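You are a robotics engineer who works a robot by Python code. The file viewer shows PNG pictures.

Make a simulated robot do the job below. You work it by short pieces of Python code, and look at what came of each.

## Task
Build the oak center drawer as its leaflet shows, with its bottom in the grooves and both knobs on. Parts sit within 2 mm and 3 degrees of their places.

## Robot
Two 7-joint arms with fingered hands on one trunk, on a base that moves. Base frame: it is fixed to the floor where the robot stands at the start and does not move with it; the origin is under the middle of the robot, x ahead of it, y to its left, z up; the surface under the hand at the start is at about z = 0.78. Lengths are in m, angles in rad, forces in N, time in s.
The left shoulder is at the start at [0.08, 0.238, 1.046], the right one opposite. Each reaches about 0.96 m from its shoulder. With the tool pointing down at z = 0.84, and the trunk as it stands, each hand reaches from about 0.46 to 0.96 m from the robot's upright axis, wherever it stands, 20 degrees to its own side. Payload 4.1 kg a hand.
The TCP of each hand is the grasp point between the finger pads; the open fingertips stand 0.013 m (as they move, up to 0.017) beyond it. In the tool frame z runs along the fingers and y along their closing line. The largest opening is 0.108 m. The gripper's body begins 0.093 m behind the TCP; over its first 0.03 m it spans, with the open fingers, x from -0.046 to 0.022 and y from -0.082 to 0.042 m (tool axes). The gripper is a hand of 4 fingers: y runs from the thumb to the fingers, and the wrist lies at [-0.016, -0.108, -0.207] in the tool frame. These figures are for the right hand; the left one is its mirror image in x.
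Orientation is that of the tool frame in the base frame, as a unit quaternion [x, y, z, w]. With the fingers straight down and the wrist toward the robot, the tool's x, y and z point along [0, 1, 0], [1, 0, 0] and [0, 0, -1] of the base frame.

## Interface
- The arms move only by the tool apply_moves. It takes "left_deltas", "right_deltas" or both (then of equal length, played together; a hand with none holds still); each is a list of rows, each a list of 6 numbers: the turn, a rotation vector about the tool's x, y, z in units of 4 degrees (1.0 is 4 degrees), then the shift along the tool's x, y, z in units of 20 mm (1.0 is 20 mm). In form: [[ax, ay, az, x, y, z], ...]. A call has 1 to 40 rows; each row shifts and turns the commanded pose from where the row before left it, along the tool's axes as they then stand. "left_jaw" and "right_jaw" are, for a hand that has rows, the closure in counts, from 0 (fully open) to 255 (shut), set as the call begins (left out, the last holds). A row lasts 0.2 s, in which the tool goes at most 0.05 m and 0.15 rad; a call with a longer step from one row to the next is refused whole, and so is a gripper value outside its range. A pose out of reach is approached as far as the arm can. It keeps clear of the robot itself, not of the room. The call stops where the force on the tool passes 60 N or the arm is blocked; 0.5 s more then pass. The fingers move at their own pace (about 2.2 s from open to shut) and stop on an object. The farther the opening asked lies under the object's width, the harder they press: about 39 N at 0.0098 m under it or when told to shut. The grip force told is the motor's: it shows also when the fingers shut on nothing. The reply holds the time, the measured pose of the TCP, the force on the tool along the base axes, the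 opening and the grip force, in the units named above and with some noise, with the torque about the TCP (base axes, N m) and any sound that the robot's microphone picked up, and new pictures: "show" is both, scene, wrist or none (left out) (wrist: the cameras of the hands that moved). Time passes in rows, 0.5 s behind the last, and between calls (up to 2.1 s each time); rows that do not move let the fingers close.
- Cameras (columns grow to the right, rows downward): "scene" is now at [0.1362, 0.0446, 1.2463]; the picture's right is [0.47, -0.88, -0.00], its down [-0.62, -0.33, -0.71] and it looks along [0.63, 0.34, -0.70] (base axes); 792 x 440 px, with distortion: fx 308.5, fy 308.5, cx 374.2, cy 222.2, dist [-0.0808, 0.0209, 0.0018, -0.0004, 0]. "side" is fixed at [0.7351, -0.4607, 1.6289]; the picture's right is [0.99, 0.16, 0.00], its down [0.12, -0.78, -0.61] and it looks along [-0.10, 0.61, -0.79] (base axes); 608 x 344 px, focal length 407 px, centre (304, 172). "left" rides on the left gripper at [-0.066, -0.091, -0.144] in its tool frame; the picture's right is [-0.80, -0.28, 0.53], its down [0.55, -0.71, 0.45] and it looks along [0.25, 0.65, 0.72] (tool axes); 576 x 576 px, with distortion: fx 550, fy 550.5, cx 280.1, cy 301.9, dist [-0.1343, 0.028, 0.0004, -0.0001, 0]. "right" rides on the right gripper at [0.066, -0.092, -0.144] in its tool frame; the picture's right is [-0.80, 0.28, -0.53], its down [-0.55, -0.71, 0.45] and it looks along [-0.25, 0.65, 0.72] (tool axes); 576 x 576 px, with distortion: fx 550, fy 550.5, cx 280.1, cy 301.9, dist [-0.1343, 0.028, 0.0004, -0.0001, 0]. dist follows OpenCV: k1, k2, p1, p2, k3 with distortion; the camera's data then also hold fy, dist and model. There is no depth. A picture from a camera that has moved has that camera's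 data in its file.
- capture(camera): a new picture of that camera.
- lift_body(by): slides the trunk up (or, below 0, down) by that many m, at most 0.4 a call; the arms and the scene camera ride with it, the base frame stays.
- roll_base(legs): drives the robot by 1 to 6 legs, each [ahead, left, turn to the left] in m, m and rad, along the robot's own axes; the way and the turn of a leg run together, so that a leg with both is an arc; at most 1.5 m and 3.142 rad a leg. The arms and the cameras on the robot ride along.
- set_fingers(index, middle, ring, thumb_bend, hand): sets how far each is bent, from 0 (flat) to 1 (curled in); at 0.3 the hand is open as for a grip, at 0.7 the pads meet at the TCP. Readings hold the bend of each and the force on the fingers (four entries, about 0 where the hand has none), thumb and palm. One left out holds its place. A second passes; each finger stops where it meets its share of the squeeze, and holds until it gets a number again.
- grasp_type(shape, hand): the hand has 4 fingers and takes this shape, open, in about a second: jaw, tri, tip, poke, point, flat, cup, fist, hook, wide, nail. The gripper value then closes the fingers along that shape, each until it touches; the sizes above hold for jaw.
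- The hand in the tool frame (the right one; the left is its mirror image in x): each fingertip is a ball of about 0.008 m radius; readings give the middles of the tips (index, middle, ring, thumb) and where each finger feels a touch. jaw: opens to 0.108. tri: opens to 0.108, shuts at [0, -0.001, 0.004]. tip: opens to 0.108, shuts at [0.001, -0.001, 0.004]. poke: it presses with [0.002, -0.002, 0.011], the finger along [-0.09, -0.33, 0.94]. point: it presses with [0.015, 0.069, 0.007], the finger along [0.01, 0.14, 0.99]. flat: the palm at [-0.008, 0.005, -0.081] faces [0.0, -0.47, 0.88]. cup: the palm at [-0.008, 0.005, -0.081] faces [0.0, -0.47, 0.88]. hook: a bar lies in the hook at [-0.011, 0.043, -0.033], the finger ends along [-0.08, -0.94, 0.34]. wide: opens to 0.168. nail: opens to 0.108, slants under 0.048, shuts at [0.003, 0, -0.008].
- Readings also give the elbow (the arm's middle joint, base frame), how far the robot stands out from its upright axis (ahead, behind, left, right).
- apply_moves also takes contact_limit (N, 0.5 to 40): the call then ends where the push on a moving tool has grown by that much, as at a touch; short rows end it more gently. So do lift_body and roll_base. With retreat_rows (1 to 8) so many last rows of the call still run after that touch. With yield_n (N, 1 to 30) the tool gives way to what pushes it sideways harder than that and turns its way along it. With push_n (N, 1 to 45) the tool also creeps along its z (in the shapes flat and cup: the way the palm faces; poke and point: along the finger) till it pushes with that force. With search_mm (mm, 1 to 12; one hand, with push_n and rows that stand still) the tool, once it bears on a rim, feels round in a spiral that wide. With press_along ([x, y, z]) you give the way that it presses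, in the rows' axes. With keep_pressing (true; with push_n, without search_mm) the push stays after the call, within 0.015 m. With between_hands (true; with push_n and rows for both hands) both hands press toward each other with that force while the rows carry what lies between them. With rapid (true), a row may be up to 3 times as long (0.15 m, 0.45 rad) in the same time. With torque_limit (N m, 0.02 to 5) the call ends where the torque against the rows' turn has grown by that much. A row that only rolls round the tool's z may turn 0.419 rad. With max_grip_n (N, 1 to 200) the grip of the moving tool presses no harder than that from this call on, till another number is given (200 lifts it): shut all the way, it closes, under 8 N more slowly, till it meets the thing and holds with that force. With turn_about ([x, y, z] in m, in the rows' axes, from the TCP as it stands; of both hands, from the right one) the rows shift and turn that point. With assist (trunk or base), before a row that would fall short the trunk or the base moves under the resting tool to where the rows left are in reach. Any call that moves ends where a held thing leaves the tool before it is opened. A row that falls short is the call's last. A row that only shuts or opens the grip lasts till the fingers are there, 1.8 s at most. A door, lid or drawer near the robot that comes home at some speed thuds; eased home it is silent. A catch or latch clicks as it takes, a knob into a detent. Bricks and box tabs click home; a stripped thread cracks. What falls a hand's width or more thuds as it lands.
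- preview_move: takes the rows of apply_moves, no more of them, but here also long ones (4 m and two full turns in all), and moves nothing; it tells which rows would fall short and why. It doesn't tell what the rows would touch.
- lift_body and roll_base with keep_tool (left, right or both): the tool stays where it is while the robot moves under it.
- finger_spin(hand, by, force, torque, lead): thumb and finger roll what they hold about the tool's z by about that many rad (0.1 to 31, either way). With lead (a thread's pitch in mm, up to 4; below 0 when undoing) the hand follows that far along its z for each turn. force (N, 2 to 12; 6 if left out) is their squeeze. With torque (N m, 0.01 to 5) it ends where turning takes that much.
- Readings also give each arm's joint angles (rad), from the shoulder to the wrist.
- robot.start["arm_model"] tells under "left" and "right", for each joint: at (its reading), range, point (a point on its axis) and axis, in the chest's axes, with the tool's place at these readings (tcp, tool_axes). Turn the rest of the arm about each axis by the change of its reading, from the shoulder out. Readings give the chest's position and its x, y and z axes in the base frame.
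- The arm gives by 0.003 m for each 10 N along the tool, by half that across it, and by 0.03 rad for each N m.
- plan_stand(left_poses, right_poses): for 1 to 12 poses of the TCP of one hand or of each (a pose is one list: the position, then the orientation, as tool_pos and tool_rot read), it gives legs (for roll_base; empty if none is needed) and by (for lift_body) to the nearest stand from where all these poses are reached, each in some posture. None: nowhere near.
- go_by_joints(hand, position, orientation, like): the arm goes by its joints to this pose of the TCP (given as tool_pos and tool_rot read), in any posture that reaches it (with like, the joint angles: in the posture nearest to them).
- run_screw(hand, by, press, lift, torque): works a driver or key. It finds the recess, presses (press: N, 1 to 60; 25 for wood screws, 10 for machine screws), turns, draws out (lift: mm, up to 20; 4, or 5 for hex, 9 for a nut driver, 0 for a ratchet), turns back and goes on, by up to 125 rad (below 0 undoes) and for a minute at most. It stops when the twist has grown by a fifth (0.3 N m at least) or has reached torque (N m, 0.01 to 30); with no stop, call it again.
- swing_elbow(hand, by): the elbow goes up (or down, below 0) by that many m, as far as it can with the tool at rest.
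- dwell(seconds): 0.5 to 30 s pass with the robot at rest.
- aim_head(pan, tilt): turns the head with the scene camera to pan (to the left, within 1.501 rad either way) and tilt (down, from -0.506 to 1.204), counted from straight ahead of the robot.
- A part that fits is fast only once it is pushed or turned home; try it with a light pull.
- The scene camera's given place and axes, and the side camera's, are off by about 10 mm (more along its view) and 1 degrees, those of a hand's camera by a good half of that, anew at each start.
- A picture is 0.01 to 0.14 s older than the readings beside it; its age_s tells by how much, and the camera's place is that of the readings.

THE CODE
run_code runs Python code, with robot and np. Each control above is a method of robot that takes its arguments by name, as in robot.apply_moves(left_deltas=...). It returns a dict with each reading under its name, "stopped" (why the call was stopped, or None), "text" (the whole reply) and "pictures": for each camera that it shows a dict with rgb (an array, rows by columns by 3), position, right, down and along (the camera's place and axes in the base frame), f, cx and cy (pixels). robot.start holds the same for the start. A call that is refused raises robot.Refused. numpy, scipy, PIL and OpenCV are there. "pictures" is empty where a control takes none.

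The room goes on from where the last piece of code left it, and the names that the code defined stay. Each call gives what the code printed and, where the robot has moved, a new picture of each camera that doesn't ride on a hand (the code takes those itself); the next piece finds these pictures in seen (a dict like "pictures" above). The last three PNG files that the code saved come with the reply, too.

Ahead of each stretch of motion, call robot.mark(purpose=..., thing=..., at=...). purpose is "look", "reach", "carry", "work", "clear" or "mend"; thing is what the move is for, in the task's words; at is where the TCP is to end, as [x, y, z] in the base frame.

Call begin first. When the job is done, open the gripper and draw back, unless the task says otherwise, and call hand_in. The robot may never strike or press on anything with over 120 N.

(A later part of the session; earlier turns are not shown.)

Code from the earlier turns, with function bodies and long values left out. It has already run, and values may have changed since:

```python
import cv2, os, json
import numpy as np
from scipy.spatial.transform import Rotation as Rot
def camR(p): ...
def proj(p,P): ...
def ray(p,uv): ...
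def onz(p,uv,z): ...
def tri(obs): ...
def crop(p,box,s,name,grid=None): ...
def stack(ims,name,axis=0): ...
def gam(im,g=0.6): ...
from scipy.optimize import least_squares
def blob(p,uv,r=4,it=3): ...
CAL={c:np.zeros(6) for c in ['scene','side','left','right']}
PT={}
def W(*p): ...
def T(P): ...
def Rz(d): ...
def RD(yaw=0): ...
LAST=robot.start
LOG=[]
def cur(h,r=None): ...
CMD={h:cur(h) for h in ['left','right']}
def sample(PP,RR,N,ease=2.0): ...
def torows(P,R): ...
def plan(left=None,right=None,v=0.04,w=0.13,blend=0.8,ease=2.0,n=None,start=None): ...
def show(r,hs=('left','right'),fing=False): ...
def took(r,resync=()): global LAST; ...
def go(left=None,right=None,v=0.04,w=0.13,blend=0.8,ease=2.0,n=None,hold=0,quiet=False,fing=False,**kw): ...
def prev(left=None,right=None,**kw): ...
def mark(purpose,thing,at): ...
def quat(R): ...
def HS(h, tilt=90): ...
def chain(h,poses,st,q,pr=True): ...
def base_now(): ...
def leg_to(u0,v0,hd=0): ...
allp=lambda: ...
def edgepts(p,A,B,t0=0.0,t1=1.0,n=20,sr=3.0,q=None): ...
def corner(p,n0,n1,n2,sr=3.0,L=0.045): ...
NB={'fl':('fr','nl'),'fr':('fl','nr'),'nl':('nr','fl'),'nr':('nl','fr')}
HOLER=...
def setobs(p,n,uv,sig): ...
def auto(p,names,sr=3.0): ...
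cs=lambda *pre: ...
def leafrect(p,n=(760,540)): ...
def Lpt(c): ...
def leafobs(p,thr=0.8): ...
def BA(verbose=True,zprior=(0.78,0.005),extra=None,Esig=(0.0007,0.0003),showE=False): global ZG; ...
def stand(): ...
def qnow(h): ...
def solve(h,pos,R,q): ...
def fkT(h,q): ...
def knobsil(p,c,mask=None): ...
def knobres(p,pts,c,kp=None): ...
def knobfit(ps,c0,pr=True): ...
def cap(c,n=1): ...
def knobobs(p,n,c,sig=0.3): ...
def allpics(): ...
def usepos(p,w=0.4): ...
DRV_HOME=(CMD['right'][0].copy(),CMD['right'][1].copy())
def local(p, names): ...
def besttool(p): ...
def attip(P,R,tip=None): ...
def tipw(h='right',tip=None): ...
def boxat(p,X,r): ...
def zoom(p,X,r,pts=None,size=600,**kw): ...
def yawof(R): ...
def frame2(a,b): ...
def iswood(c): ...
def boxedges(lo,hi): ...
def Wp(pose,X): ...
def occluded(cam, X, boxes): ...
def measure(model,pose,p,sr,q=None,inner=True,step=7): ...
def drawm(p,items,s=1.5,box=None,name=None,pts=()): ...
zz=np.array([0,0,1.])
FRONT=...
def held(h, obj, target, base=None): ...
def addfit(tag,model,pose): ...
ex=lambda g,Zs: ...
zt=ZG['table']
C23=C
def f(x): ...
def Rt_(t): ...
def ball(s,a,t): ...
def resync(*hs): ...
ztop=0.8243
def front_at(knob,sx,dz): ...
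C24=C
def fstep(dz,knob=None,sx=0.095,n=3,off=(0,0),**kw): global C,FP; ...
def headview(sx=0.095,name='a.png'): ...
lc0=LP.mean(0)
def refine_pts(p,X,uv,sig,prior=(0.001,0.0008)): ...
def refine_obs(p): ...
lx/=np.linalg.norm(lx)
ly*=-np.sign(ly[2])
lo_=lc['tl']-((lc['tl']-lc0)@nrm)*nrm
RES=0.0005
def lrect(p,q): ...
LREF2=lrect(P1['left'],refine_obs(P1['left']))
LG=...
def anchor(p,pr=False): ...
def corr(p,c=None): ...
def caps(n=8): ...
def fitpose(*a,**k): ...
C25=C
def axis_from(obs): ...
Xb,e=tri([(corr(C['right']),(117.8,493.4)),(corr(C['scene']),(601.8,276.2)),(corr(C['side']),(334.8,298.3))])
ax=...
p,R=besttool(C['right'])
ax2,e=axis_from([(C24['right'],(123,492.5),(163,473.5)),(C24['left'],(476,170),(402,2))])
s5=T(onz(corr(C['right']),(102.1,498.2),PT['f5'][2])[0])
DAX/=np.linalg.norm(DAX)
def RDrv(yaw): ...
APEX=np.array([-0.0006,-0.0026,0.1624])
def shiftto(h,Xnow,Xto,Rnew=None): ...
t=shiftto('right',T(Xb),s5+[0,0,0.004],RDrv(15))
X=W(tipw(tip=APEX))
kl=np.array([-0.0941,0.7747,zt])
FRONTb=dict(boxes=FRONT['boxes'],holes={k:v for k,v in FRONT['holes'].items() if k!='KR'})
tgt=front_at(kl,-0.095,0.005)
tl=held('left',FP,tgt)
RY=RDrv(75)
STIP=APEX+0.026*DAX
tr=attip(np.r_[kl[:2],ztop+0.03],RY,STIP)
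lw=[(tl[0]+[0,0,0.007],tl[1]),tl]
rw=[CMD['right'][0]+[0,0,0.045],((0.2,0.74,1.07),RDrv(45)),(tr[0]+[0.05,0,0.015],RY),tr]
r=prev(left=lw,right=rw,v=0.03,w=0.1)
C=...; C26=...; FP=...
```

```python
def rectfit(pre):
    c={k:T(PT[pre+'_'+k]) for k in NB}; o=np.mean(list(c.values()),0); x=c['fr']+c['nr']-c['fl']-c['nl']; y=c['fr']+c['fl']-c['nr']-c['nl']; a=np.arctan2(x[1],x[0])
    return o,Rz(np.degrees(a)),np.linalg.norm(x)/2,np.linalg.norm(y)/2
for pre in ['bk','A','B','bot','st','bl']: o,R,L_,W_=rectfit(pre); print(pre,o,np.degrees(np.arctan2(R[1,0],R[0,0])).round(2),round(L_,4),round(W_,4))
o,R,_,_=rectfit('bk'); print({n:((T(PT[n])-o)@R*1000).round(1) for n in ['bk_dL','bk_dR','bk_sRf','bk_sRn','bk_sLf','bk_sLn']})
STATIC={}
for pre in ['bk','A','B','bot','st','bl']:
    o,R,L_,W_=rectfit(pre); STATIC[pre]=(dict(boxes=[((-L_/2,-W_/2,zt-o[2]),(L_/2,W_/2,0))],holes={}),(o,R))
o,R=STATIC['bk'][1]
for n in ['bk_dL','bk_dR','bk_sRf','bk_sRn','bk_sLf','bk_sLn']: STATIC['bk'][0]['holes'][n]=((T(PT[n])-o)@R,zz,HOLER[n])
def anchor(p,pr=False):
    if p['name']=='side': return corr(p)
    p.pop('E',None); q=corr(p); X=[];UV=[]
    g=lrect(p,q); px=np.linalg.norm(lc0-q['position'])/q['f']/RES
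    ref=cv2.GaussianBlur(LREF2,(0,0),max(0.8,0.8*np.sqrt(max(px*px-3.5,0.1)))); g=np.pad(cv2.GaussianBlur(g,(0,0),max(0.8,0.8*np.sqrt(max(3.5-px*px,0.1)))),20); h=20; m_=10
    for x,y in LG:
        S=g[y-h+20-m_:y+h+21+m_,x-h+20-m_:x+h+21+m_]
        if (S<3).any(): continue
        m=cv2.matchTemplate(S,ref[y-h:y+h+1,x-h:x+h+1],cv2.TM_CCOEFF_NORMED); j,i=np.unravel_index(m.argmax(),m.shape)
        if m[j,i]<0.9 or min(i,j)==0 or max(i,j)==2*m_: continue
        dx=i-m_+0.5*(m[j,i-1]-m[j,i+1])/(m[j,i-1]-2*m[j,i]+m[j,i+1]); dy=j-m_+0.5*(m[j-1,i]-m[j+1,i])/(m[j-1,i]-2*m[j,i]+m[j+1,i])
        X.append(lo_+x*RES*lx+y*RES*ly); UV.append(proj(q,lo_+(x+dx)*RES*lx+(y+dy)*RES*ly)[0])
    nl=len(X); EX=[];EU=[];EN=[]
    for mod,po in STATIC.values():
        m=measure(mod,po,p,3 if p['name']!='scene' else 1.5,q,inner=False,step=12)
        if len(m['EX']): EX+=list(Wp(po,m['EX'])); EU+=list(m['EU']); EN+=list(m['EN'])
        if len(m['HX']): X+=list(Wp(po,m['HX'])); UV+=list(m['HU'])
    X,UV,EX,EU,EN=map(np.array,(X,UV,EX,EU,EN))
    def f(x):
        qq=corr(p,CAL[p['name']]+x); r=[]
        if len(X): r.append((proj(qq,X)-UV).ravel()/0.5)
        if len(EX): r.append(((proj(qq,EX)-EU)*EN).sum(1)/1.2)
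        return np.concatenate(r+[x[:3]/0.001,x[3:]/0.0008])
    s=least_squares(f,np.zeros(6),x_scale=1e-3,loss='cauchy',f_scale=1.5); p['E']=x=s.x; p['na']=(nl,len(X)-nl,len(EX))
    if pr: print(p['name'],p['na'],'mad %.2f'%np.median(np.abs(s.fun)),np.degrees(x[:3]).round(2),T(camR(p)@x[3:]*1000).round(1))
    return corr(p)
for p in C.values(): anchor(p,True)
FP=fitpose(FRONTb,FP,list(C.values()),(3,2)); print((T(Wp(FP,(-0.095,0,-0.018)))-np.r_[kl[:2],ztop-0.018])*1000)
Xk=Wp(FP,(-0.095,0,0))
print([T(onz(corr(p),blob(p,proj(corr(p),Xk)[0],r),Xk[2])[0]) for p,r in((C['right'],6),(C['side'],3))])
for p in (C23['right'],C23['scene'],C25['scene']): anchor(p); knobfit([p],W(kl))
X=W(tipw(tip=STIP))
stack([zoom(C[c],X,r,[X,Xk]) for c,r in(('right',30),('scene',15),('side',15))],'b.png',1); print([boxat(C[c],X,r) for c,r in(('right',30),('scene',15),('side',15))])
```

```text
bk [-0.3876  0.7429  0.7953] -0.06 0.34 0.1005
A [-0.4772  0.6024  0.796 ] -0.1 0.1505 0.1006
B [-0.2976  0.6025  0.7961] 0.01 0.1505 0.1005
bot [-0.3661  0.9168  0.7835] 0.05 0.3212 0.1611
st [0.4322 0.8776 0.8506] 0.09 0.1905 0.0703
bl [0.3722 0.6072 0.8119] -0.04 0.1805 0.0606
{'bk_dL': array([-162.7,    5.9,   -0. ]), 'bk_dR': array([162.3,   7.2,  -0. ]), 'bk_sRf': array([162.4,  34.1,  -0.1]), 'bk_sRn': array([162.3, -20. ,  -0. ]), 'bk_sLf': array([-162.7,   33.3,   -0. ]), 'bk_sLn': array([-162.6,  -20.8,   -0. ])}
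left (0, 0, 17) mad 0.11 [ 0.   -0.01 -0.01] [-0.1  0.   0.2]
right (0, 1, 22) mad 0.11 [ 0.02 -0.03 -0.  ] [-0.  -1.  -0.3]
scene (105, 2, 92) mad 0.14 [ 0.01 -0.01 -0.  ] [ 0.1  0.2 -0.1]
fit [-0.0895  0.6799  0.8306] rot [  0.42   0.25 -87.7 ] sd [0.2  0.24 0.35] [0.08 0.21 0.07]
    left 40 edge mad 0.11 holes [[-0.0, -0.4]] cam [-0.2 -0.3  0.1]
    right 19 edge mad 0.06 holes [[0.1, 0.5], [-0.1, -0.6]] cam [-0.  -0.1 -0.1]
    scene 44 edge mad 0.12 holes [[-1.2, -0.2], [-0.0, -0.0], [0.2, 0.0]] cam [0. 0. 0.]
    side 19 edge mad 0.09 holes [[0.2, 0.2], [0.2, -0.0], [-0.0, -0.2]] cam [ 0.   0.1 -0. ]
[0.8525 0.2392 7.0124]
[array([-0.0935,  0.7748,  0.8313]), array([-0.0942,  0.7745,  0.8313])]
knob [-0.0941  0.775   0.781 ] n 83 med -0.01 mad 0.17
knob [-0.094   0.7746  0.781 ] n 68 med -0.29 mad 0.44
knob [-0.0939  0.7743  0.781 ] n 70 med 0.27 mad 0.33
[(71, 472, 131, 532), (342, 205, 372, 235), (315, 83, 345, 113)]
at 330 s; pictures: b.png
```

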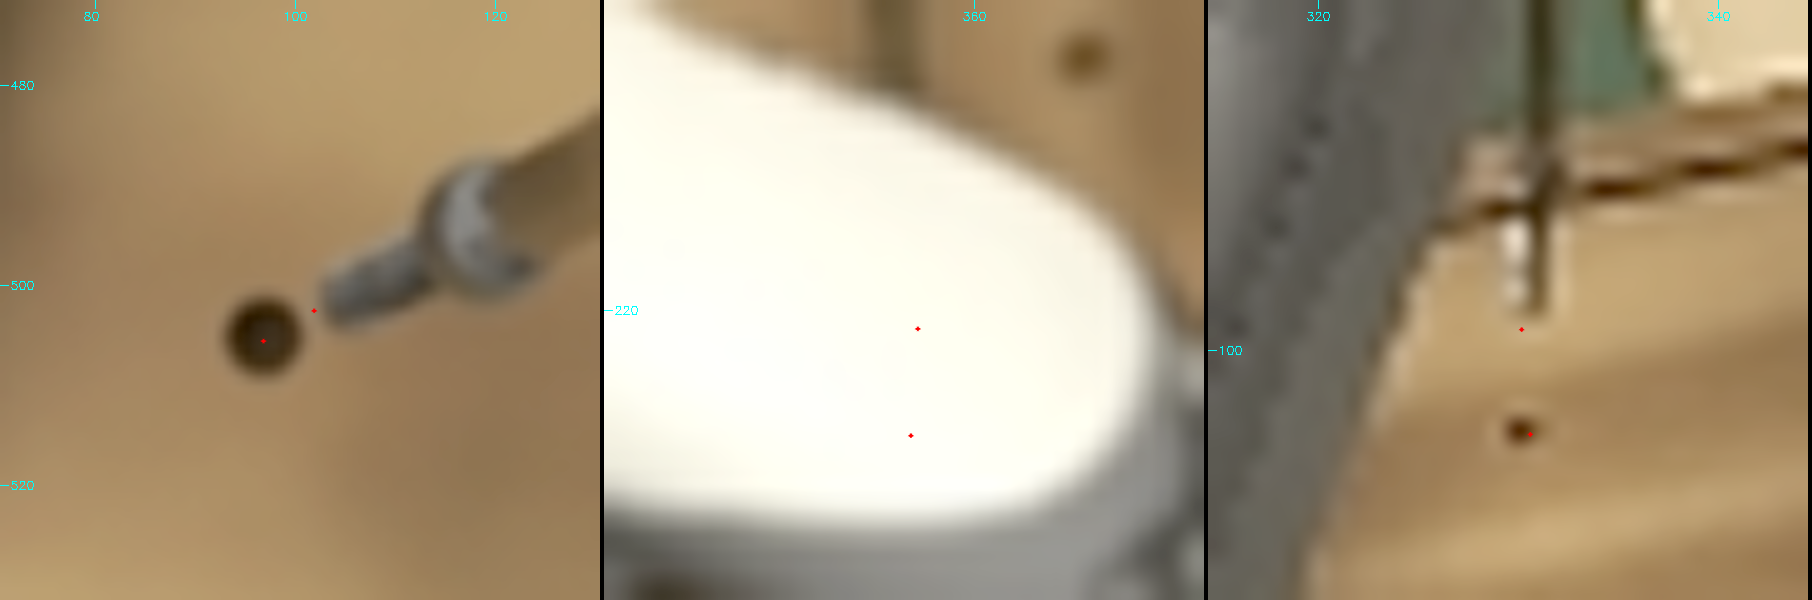

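```python
fstep(0.0015,kl,-0.095,n=3,off=(0.0002,0.0001))
Xk=Wp(FP,(-0.095,0,0)); print([T(onz(corr(p),blob(p,proj(corr(p),Xk)[0],r),Xk[2])[0]) for p,r in((C['right'],6),(C['side'],3))])
```

```text
F [ 0.2 -0.3 -5.6] hole-knob mm [-0.65 -0.54  0.46] rot [  0.16  -0.41 -88.08] [('left', array([-0. , -0. ,  0.1])), ('right', array([-0.1, -0.2, -0.1])), ('scene', array([ 0., -0., -0.])), ('side', array([0. , 0.1, 0. ]))]
[array([-0.095 ,  0.7743,  0.8248]), array([-0.0958,  0.772 ,  0.8248])]
at 331 s; pictures: scene, side
```

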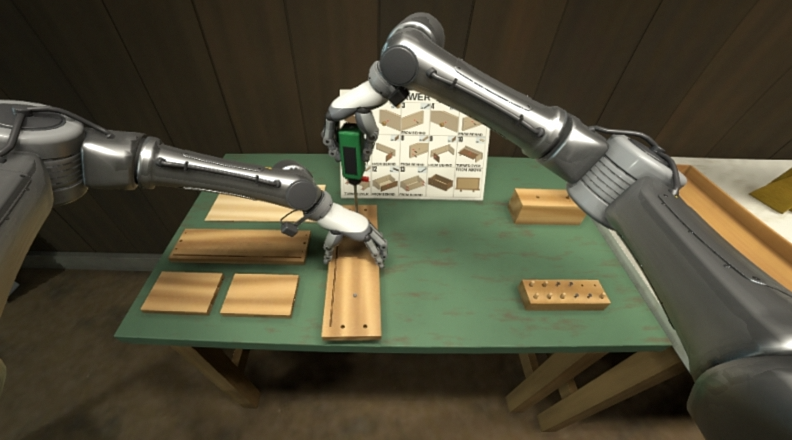

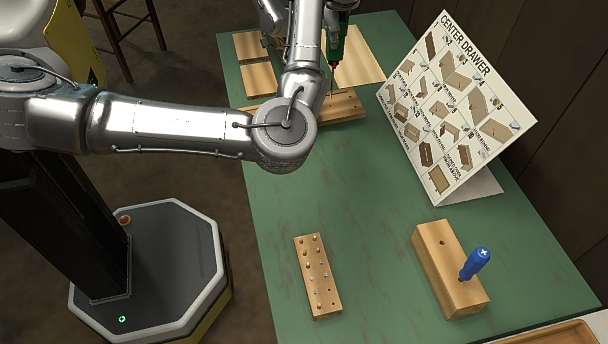

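```python
def fnudge(dv,knob,sx,n=1):
    global FP,C
    go(left=[CMD['left'][0]+dv],n=n,ease=0,hold=2,quiet=True); r=LAST
    C=caps(); FP=fitpose(FRONTb,(FP[0]+dv,FP[1]),list(C.values()),(4,2),pr=False)
    X=T(Wp(FP,(sx,0,-0.018))); print('F',T(r['left_mean force']).round(1),'hole-knob mm',((X-np.r_[knob[:2],ztop-0.018])*1000).round(2),'rot',np.degrees(Rot.from_matrix(FP[1]).as_rotvec()).round(2))
fnudge(np.array([0.0006,0.0005,0.0]),kl,-0.095)
Xk=Wp(FP,(-0.095,0,0)); print([T(onz(corr(p),blob(p,proj(corr(p),Xk)[0],r),Xk[2])[0]) for p,r in((C['right'],6),(C['side'],3))])
```

```text
F [ 0.1  0.2 -5.8] hole-knob mm [-0.05  0.39  0.75] rot [  0.13  -0.23 -88.08]
[array([-0.0943,  0.775 ,  0.8251]), array([-0.0947,  0.7739,  0.8251])]
at 332 s; pictures: scene, side
```

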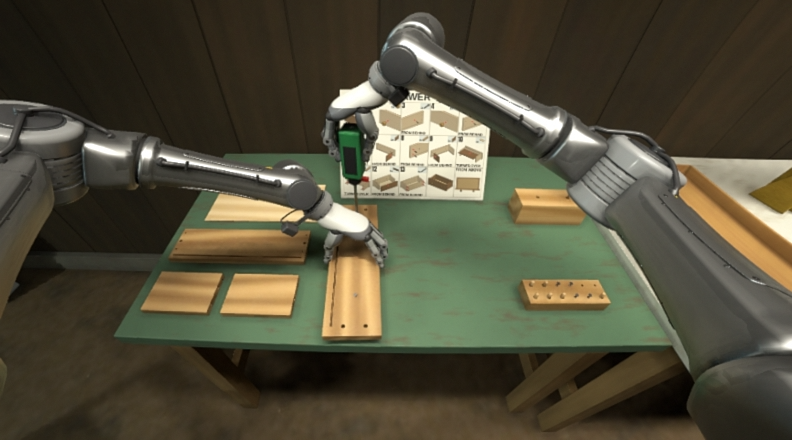

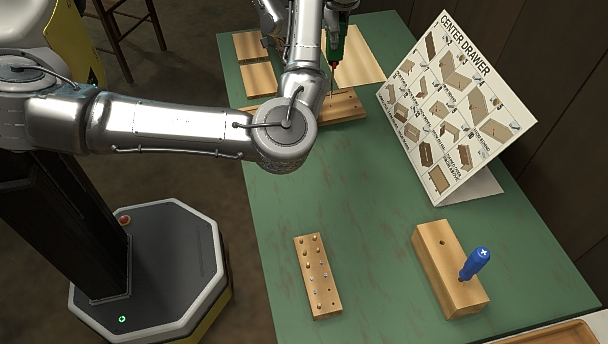

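```python
Xs,e=tri([(corr(C26['right']),(105.4,501.3)),(corr(C26['side']),(330.3,97.6))]); print(T(Xs),e,np.linalg.norm(Xs-corr(C26['right'])['position']))
p,R=besttool(C26['right']); print((T(Xs)-p)@R)
def onray(p,uv,D): q=corr(p); return q['position']+D*ray(q,uv)[0]
DS=0.3249+0.0255*0.93; Xs=onray(C26['right'],(105.4,501.3),DS); print(T(Xs))
t=shiftto('right',T(Xs),T(Xk)+[0,0,0.003])
mark('carry','knob screw',t[0]-[0,0,0.022])
go(right=[t],v=0.008,ease=1,hold=1,quiet=True)
C=caps(); FP=fitpose(FRONTb,FP,[C['left'],C['scene'],C['side']],(3,2),pr=False); Xk=Wp(FP,(-0.095,0,0)); print(T(Xk))
stack([zoom(C[c],Xk+[0,0,0.01],r,[Xk,Xk+[0,0,0.003]],size=800) for c,r in(('right',20),('side',10))],'b.png',1); print([boxat(C[c],Xk+[0,0,0.01],r) for c,r in(('right',20),('side',10))])
```

```text
[-0.0917  0.7721  0.8581] [array([-0.4, -0.1]), array([ 0.1, -0. ])] 0.3460954091268229
[ 0.0009 -0.0031  0.1848]
[-0.0922  0.7729  0.8558]
[-0.0945  0.7753  0.8252]
[(88, 479, 128, 519), (320, 92, 340, 112)]
at 334 s; pictures: scene, side, b.png
```

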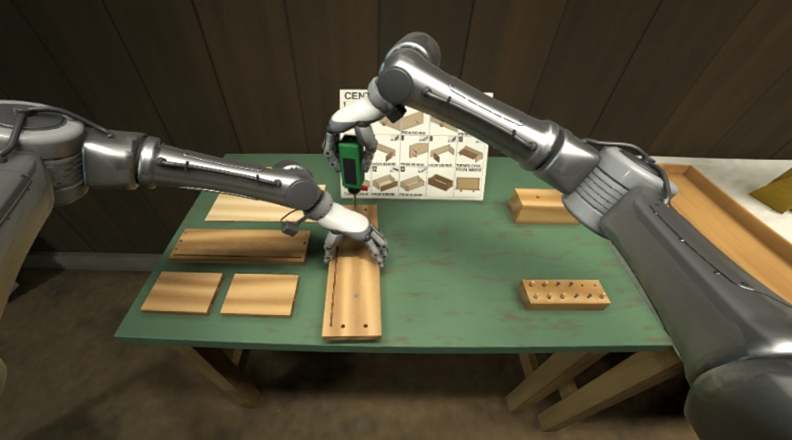

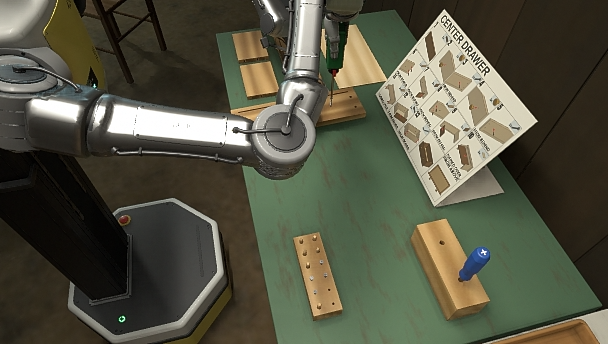

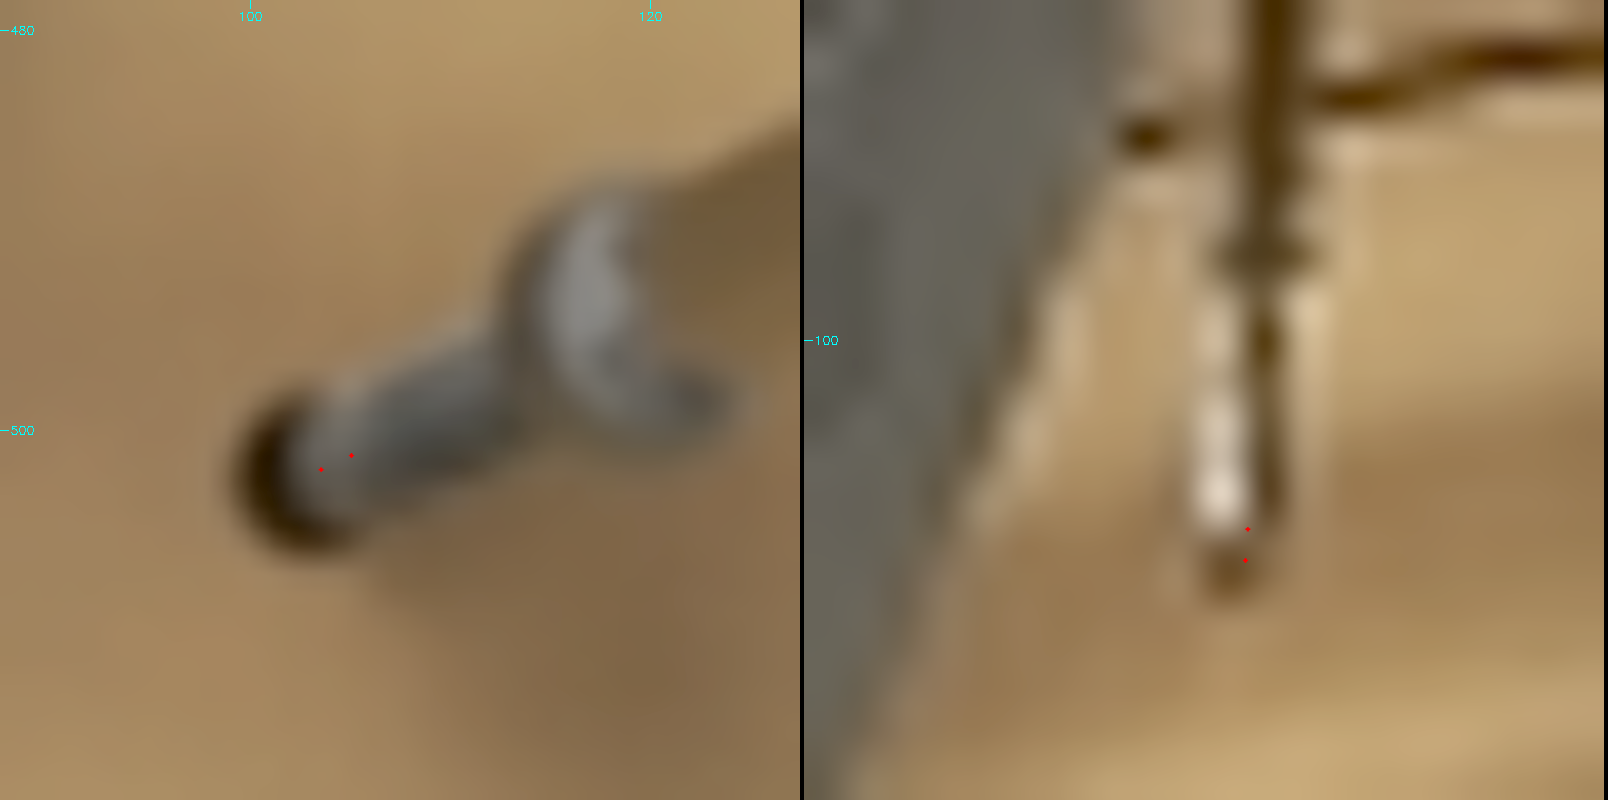

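```python
z0=cur('right')[0][2]
r=go(right=[CMD['right'][0]-[0,0,0.027]],v=0.003,ease=0,contact_limit=4,hold=2); print('went',z0-cur('right')[0][2]); show(r,['left'])
C=caps(); FP=fitpose(FRONTb,FP,[C['left'],C['scene'],C['side']],(3,2),pr=False); Xk=Wp(FP,(-0.095,0,0)); print(T(Xk))
stack([zoom(C[c],Xk+[0,0,0.01],r,[Xk,Xk+[0,0,0.004],Xk+[0,0,0.01]],size=800) for c,r in(('right',20),('side',10))],'b.png',1); print([boxat(C[c],Xk+[0,0,0.01],r) for c,r in(('right',20),('side',10))])
```

```text
STOPPED: stopped in row 11 (right hand): the force on the tool changed by as much as was asked; the commanded pose now lies on the row's line, as far along as the tool got
right p [-0.0998  0.7704  0.9923] d(mm) [ 0.5 -2.9  4.4] dR [-0.  -0.4 -0.2] F [ 0.7 -0.2 -2.5] M [ 0.03 -0.06  0.01] w 0.0291 g 38.9
  | left_touch: [[-0.0081, 0.0567, 0.0005], [0.0087, 0.0561, 0.0049], [0.0269, 0.056, 0.0015], [0.0071, -0.0561, -0.002]] | right_touch: [[0.0097, 0.0198, 0.0041], [-0.0098, 0.0216, 0.0047], [-0.0243, 0.019, 0.0001], [-0.0018, -0.0223, 0.0025]] | right joints allow a turn about the tool's z of: [3.316, -1.396] | stopped in row 11 (right hand): the force on the tool changed by as much as was asked; the commanded pose now lies on the row's line, as far along as the tool got
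went 0.02300000000000013
STOPPED: stopped in row 11 (right hand): the force on the tool changed by as much as was asked; the commanded pose now lies on the row's line, as far along as the tool got
left p [-0.096   0.6736  0.8226] d(mm) [-2.1  0.7 -1.9] dR [-0.3 -0.2  0.1] F [-0.6  0.2 -5.6] M [0.04 0.04 0.05] w 0.1041 g 39.0
  | left_touch: [[-0.0081, 0.0567, 0.0005], [0.0087, 0.0561, 0.0049], [0.0269, 0.056, 0.0015], [0.0071, -0.0561, -0.002]] | right_touch: [[0.0097, 0.0198, 0.0041], [-0.0098, 0.0216, 0.0047], [-0.0243, 0.019, 0.0001], [-0.0018, -0.0223, 0.0025]] | right joints allow a turn about the tool's z of: [3.316, -1.396] | stopped in row 11 (right hand): the force on the tool changed by as much as was asked; the commanded pose now lies on the row's line, as far along as the tool got
[-0.094   0.775   0.8255]
[(100, 475, 140, 515), (320, 92, 340, 112)]
at 337 s; pictures: scene, side, b.png
```

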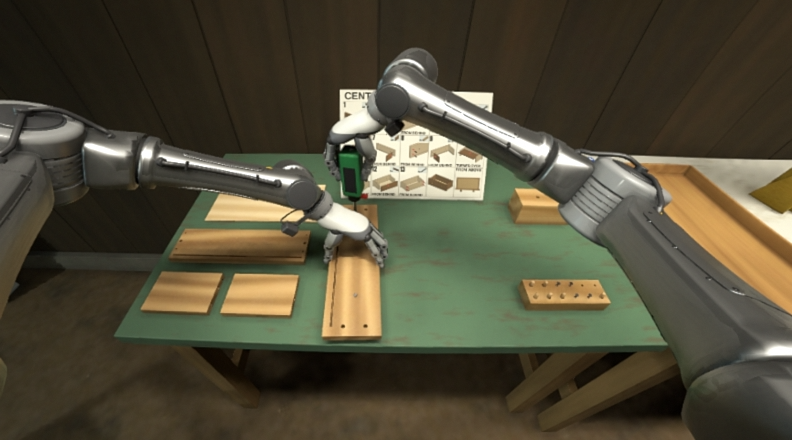

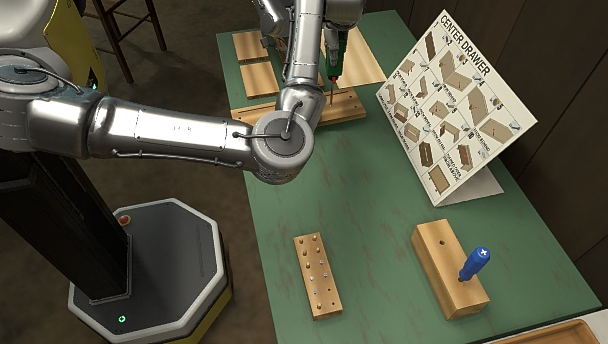

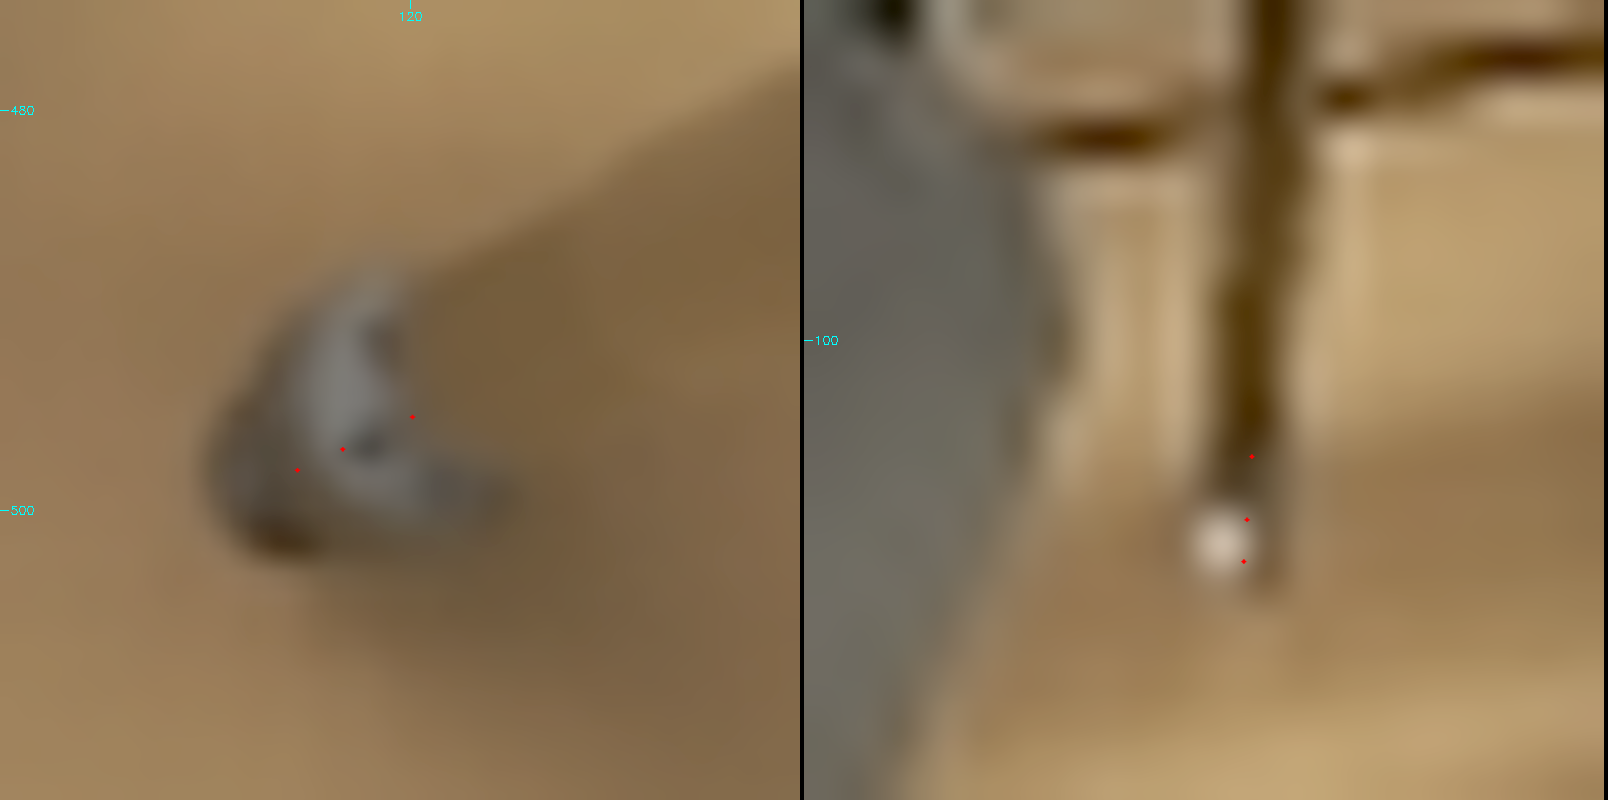

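```python
ps=caps()
print(ps.keys())
stack([gam(ps['left']['rgb'],.8),gam(ps['right']['rgb'],.8)],'a.png',1)
stack([gam(ps['scene']['rgb'],.8),gam(ps['side']['rgb'],.8)],'b.png',1)
print(FRONT,FRONTb,FP)
print({k:(v[1][0],yawof(v[1][1])) for k,v in STATIC.items()})
```

```text
dict_keys(['left', 'right', 'scene', 'side'])
{'boxes': [((-0.1821, -0.0603, -0.018), (0.1821, 0.0517, 0))], 'holes': {'KL': ((-0.095, 0, 0), array([0., 0., 1.]), 0.0025), 'KR': ((0.095, 0, 0), array([0., 0., 1.]), 0.0025), 'FL1': ((-0.1625, 0.0215, 0), array([0., 0., 1.]), 0.004), 'FL2': ((-0.1625, -0.0215, 0), array([0., 0., 1.]), 0.004), 'FR1': ((0.1625, 0.0215, 0), array([0., 0., 1.]), 0.004), 'FR2': ((0.1625, -0.0215, 0), array([0., 0., 1.]), 0.004)}} {'boxes': [((-0.1821, -0.0603, -0.018), (0.1821, 0.0517, 0))], 'holes': {'KL': ((-0.095, 0, 0), array([0., 0., 1.]), 0.0025), 'FL1': ((-0.1625, 0.0215, 0), array([0., 0., 1.]), 0.004), 'FL2': ((-0.1625, -0.0215, 0), array([0., 0., 1.]), 0.004), 'FR1': ((0.1625, 0.0215, 0), array([0., 0., 1.]), 0.004), 'FR2': ((0.1625, -0.0215, 0), array([0., 0., 1.]), 0.004)}} (array([-0.0911,  0.6801,  0.8253]), array([[ 0.0312,  0.9995, -0.0012],
       [-0.9995,  0.0312, -0.0021],
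       [-0.002 ,  0.0013,  1.    ]]))
{'bk': (array([-0.3876,  0.7429,  0.7953]), np.float64(-0.06487898628796535)), 'A': (array([-0.4772,  0.6024,  0.796 ]), np.float64(-0.10310704661315058)), 'B': (array([-0.2976,  0.6025,  0.7961]), np.float64(0.0067159553580989325)), 'bot': (array([-0.3661,  0.9168,  0.7835]), np.float64(0.05222023175761811)), 'st': (array([0.4322, 0.8776, 0.8506]), np.float64(0.08968274319712288)), 'bl': (array([0.3722, 0.6072, 0.8119]), np.float64(-0.0358215963134021))}
at 337 s; pictures: a.png, b.png
```

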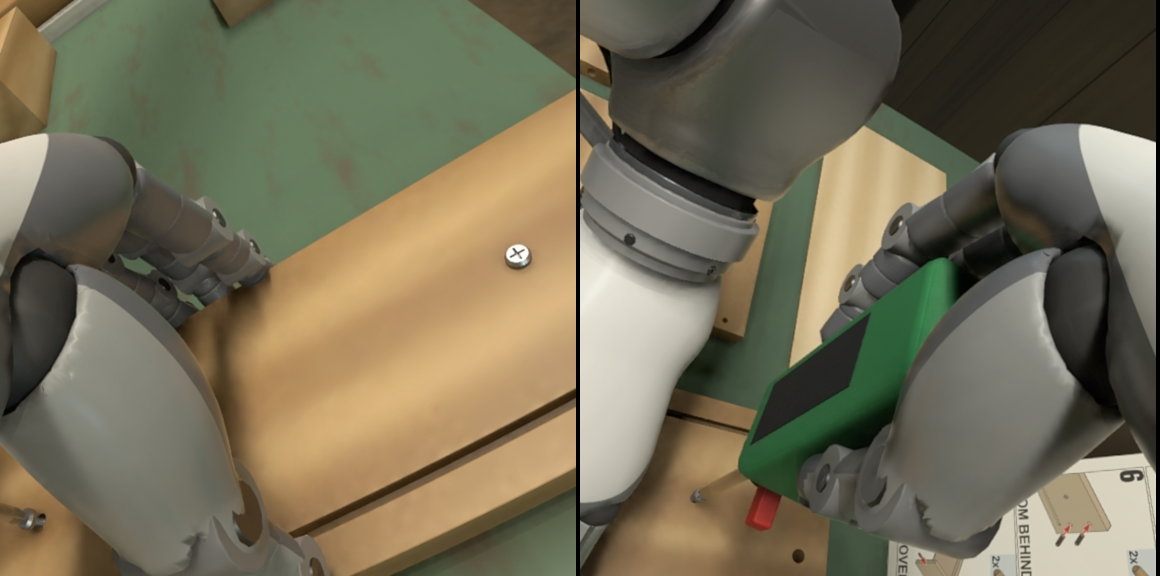

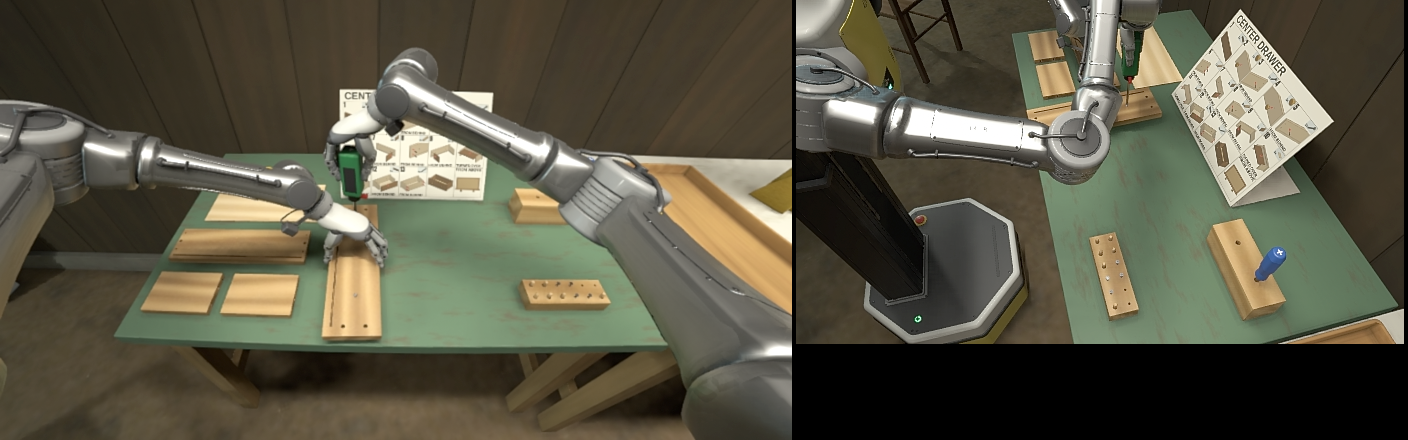

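```python
p0=CMD['right'][0].copy(); Lp=ps['left']; Rp=ps['right']
mark('work','left knob screw',p0-[0,0,0.008])
r=go(right=[p0-[0,0,0.0085]],n=4,ease=0,hold=9)
print(T(r['right_mean force']),T(r['left_mean force']) if 'left_mean force' in r else '')
r=go(right=[p0-[0,0,0.003]],n=2,ease=0,hold=2)
print(T(r['right_mean force']), T(r['left_ft_force']))
ps2={c:cap(c,4) for c in ['left','right']}
stack([gam(crop(Lp,(0,470,100,570),5,None,20),.7),gam(crop(ps2['left'],(0,470,100,570),5,None,20),.7),gam(crop(ps2['right'],(70,445,170,545),5,None,20),.7)],'a.png',1)
```

```text
right p [-0.1    0.771  0.989] d(mm) [-0.2  0.6  5.2] dR [ 0.3  0.1 -0.1] F [ 0.5 -0.6  7.7] M [-0.04 -0.08  0.09] w 0.0292 g 38.9
  | left_mean force: [-0.09, 0.01, -5.83] | left_touch: [[-0.0086, 0.0561, 0.0009], [0.0083, 0.0561, 0.0054], [0.0266, 0.0559, 0.0006], [0.0072, -0.0566, -0.0024]] | right_mean force: [-0.29, -0.56, 9.84] | right_touch: [[0.01, 0.0199, 0.0037], [-0.0098, 0.0207, 0.0039], [-0.0252, 0.0194, 0.0003], [-0.0013, -0.0221, 0.003]] | right joints allow a turn about the tool's z of: [3.316, -1.396]
[ 0.3991 -0.4883  9.84  ] [-0.0449 -0.0787 -5.83  ]
right p [-0.0996  0.7711  0.989 ] d(mm) [ 0.2  0.7 -0.3] dR [ 0.1  0.1 -0.1] F [-0.1  0.2 -2.2] M [-0.03 -0.04 -0.04] w 0.0288 g 38.5
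  | left_mean force: [-0.03, -0.21, -5.62] | left_touch: [[-0.0091, 0.0558, 0.0008], [0.0086, 0.0557, 0.0048], [0.0283, 0.0559, 0.0014], [0.0073, -0.0559, -0.0019]] | right_mean force: [-0.13, -0.23, -1.87] | right_touch: [[0.01, 0.0203, 0.0033], [-0.0097, 0.0212, 0.0043], [-0.0246, 0.0192, 0.0001], [-0.0022, -0.0219, 0.0031]] | right joints allow a turn about the tool's z of: [3.316, -1.396]
[ 0.1596 -0.2105 -1.87  ] [ 0.1315  0.0522 -5.3   ]
at 341 s; pictures: scene, side, a.png
```

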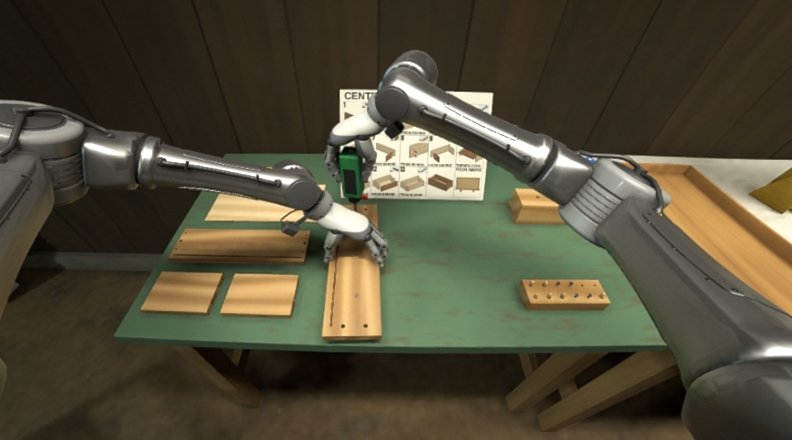

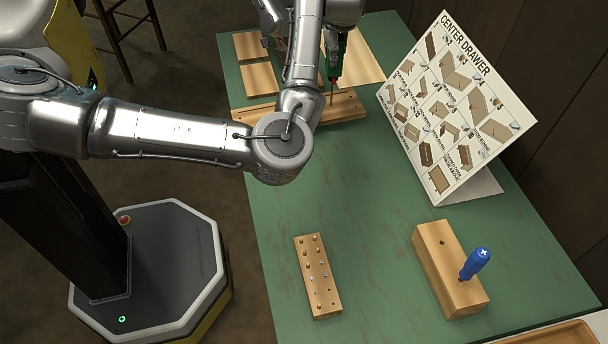

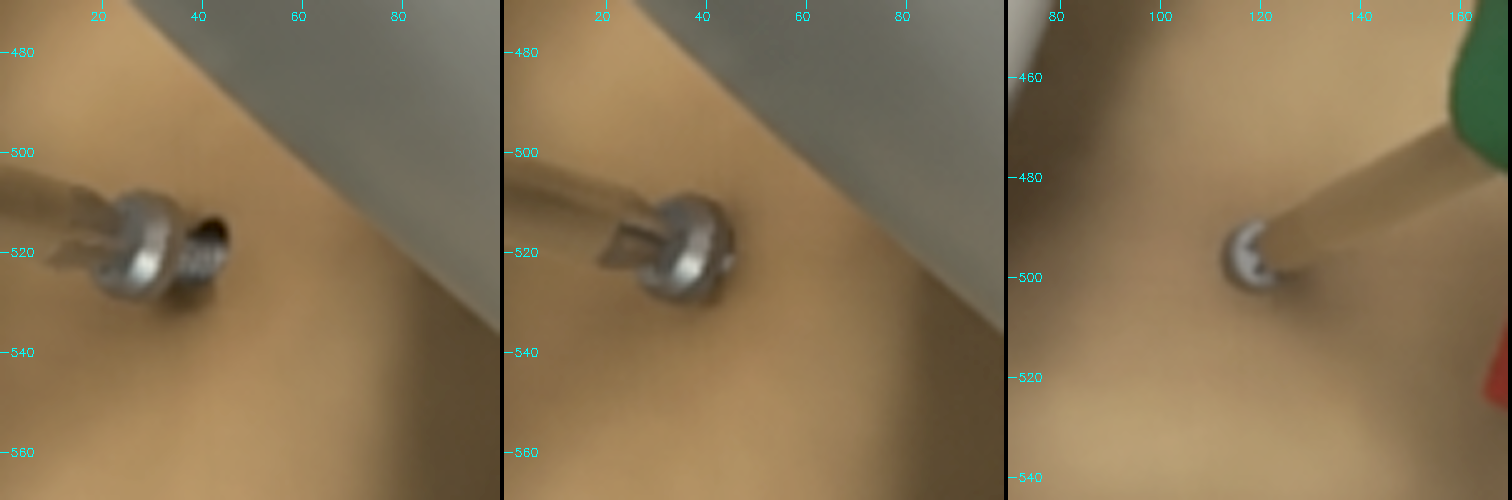

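```python
mark('work','left knob screw',CMD['right'][0]-[0,0,0.003])
r=took(robot.run_screw(hand='right',by=110,press=16,lift=4),['right']); show(r)
ps2={c:cap(c,4) for c in ['left','right']}
stack([gam(crop(ps2['left'],(0,470,100,570),5,None,20),.7),gam(crop(ps2['right'],(70,445,170,545),5,None,20),.7)],'a.png',1)
```

```text
STOPPED: the driver has come to a stand: the screw is home, or wants a harder push
left p [-0.0959  0.6735  0.8227] d(mm) [-2.   0.7 -1.8] dR [-0.3 -0.2 -0. ] F [-0.2 -0.4 -6.3] M [-0.04  0.02 -0.02] w 0.1041 g 38.7
right p [-0.0987  0.7717  0.9877] d(mm) [0. 0. 0.] dR [0. 0. 0.] F [ 0.8 -0.8 -3. ] M [-0.   -0.01 -0.02] w 0.0288 g 38.9
  | left_touch: [[-0.0092, 0.0543, 0.0007], [0.0095, 0.0552, 0.0055], [0.0274, 0.0559, 0.0005], [0.0067, -0.0571, -0.0015]] | right_touch: [[0.0098, 0.0198, 0.0032], [-0.0103, 0.0212, 0.0041], [-0.0252, 0.0189, 0.0005], [-0.0021, -0.0219, 0.0035]] | turned: 0.0
at 368 s; pictures: scene, side, a.png
```

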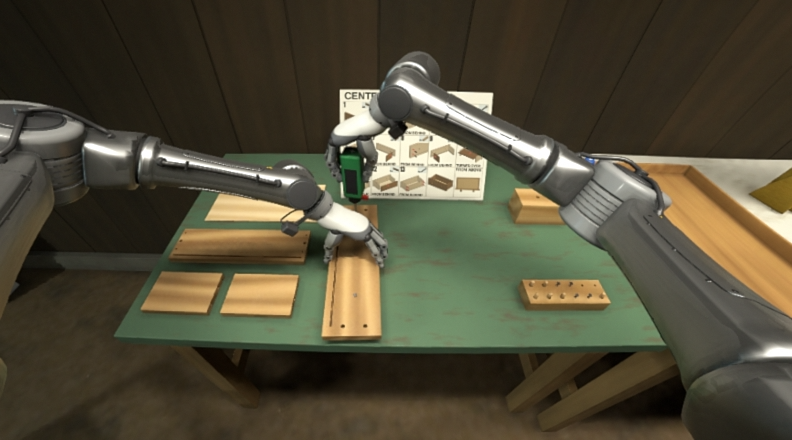

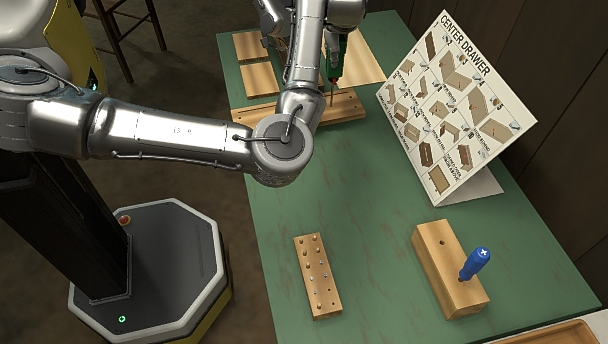

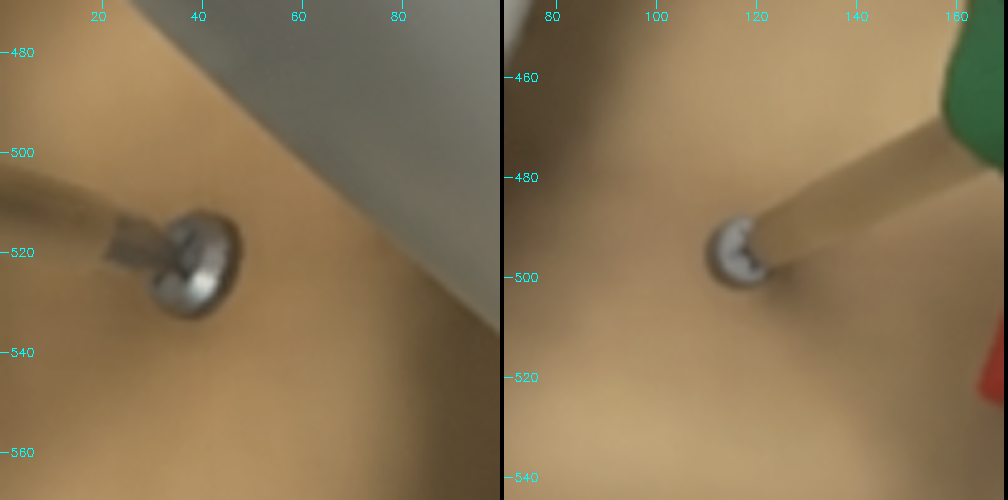

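```python
C=caps(); FP=fitpose(FRONTb,FP,list(C.values()),(5,2))
headview(-0.095)
for l in LOG[-3:]: print(l['t'],l['right_tool_pos'],l.get('stopped'))
print([ (l['t'],l['stopped']) for l in LOG if l.get('stopped')])
print(APEX,DAX,STIP,DRV_HOME)
```

```text
fit [-0.0913  0.6801  0.8249] rot [  0.34  -0.67 -88.24] sd [0.23 0.27 0.31] [0.08 0.2  0.06]
    left 39 edge mad 0.06 holes  cam [ 0.5 -0.1  0.1]
    right 15 edge mad 0.13 holes [[0.3, -0.4], [-0.2, 0.0]] cam [-0.2 -0.2 -0.2]
    scene 41 edge mad 0.08 holes [[-0.1, -0.0], [0.1, -0.0], [0.0, -0.0]] cam [-0.  0.  0.]
    side 24 edge mad 0.06 holes [[-0.1, 1.3], [0.3, -0.1], [0.0, -0.5], [0.0, 0.1]] cam [0. 0. 0.]
339.7 [0.6682, 0.3975, 0.989] None
341.1 [0.6684, 0.3972, 0.989] None
367.6 [0.6693, 0.3966, 0.9877] the driver has come to a stand: the screw is home, or wants a harder push
[(198.2, 'the bit has found no recess'), (285.3, 'the bit climbs out: the screw is home, or wants a harder push'), (336.6, "stopped in row 11 (right hand): the force on the tool changed by as much as was asked; the commanded pose now lies on the row's line, as far along as the tool got"), (367.6, 'the driver has come to a stand: the screw is home, or wants a harder push')]
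[-0.0006 -0.0026  0.1624] [0.024  0.003  0.9997] [ 0.     -0.0025  0.1884] (array([0.3814, 0.8767, 0.948 ]), array([[-1.,  0.,  0.],
       [ 0.,  1.,  0.],
       [ 0.,  0., -1.]]))
at 368 s; pictures: a.png
```

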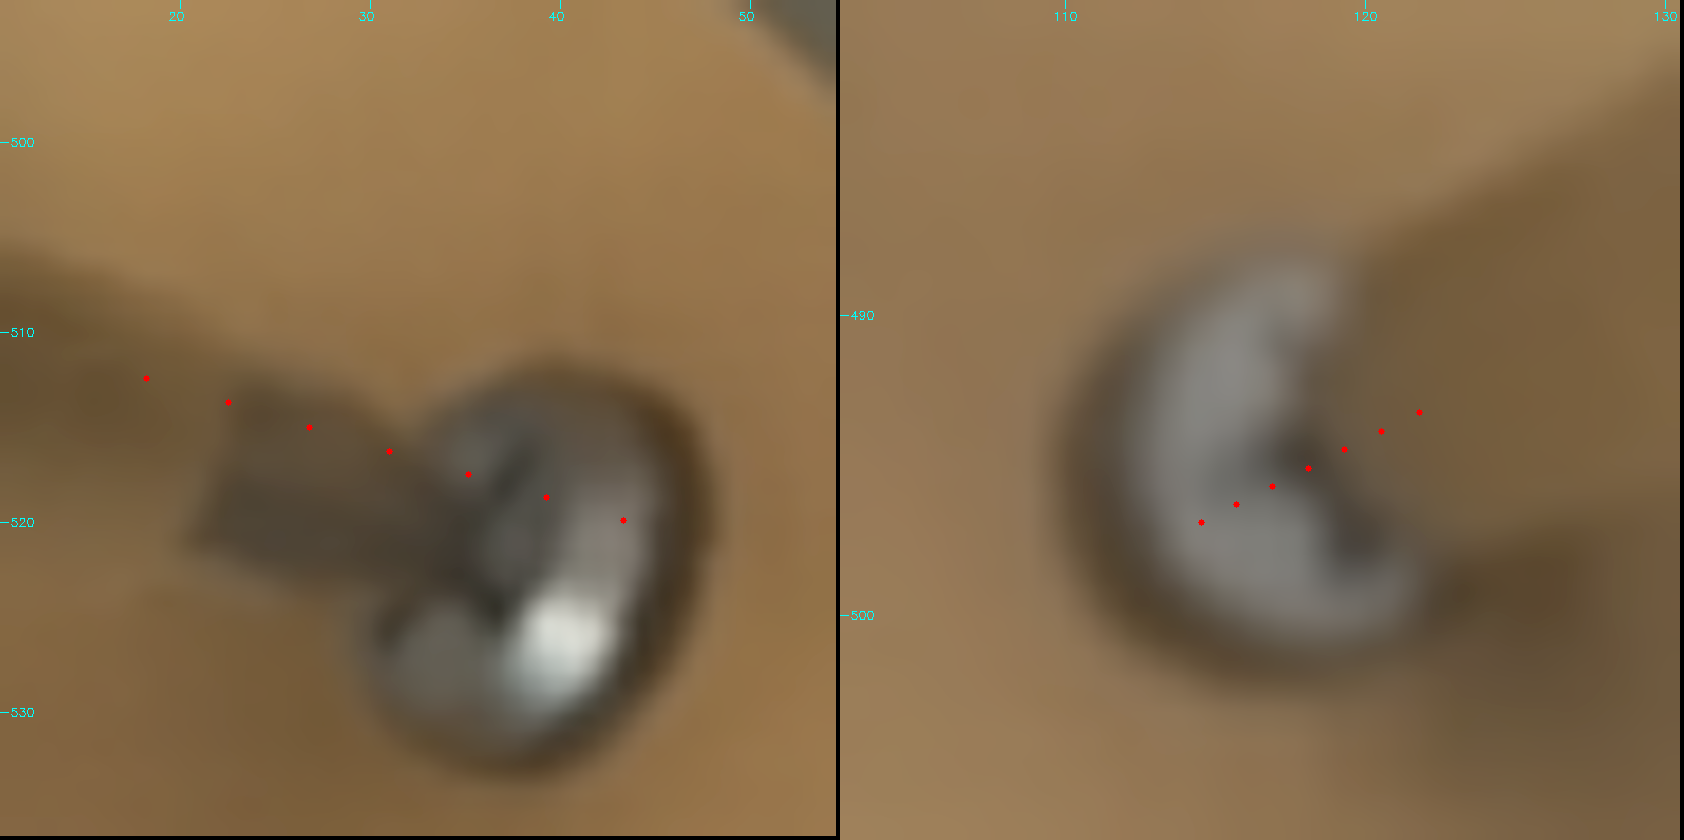

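```python
print(T(PT['st_h1']))
sh=T(PT['st_h1'])
p,R=CMD['right']
tg=attip(np.r_[sh[:2],0.851+0.012],RDrv(0),APEX)
wps=[p+[0,0,0.045],(np.array([0.15,0.79,1.06]),RDrv(35)),(tg[0]+[-0.01,-0.005,0.025],tg[1]),tg]
r=prev(right=wps)
print(tg)
```

```text
[0.3898 0.8774 0.8507]
17 rows: every row is in reach
right fingertips at the last pose, as now bent (base frame): [[0.979, 0.014, 1.022], [0.988, -0.003, 1.022], [0.993, -0.022, 1.027], [0.937, -0.018, 1.023]]
(array([0.3853, 0.8805, 1.0253]), array([[-0.9997,  0.    ,  0.024 ],
       [-0.    ,  1.    , -0.003 ],
       [-0.024 , -0.003 , -0.9997]]))
at 368 s; pictures: scene, side
```

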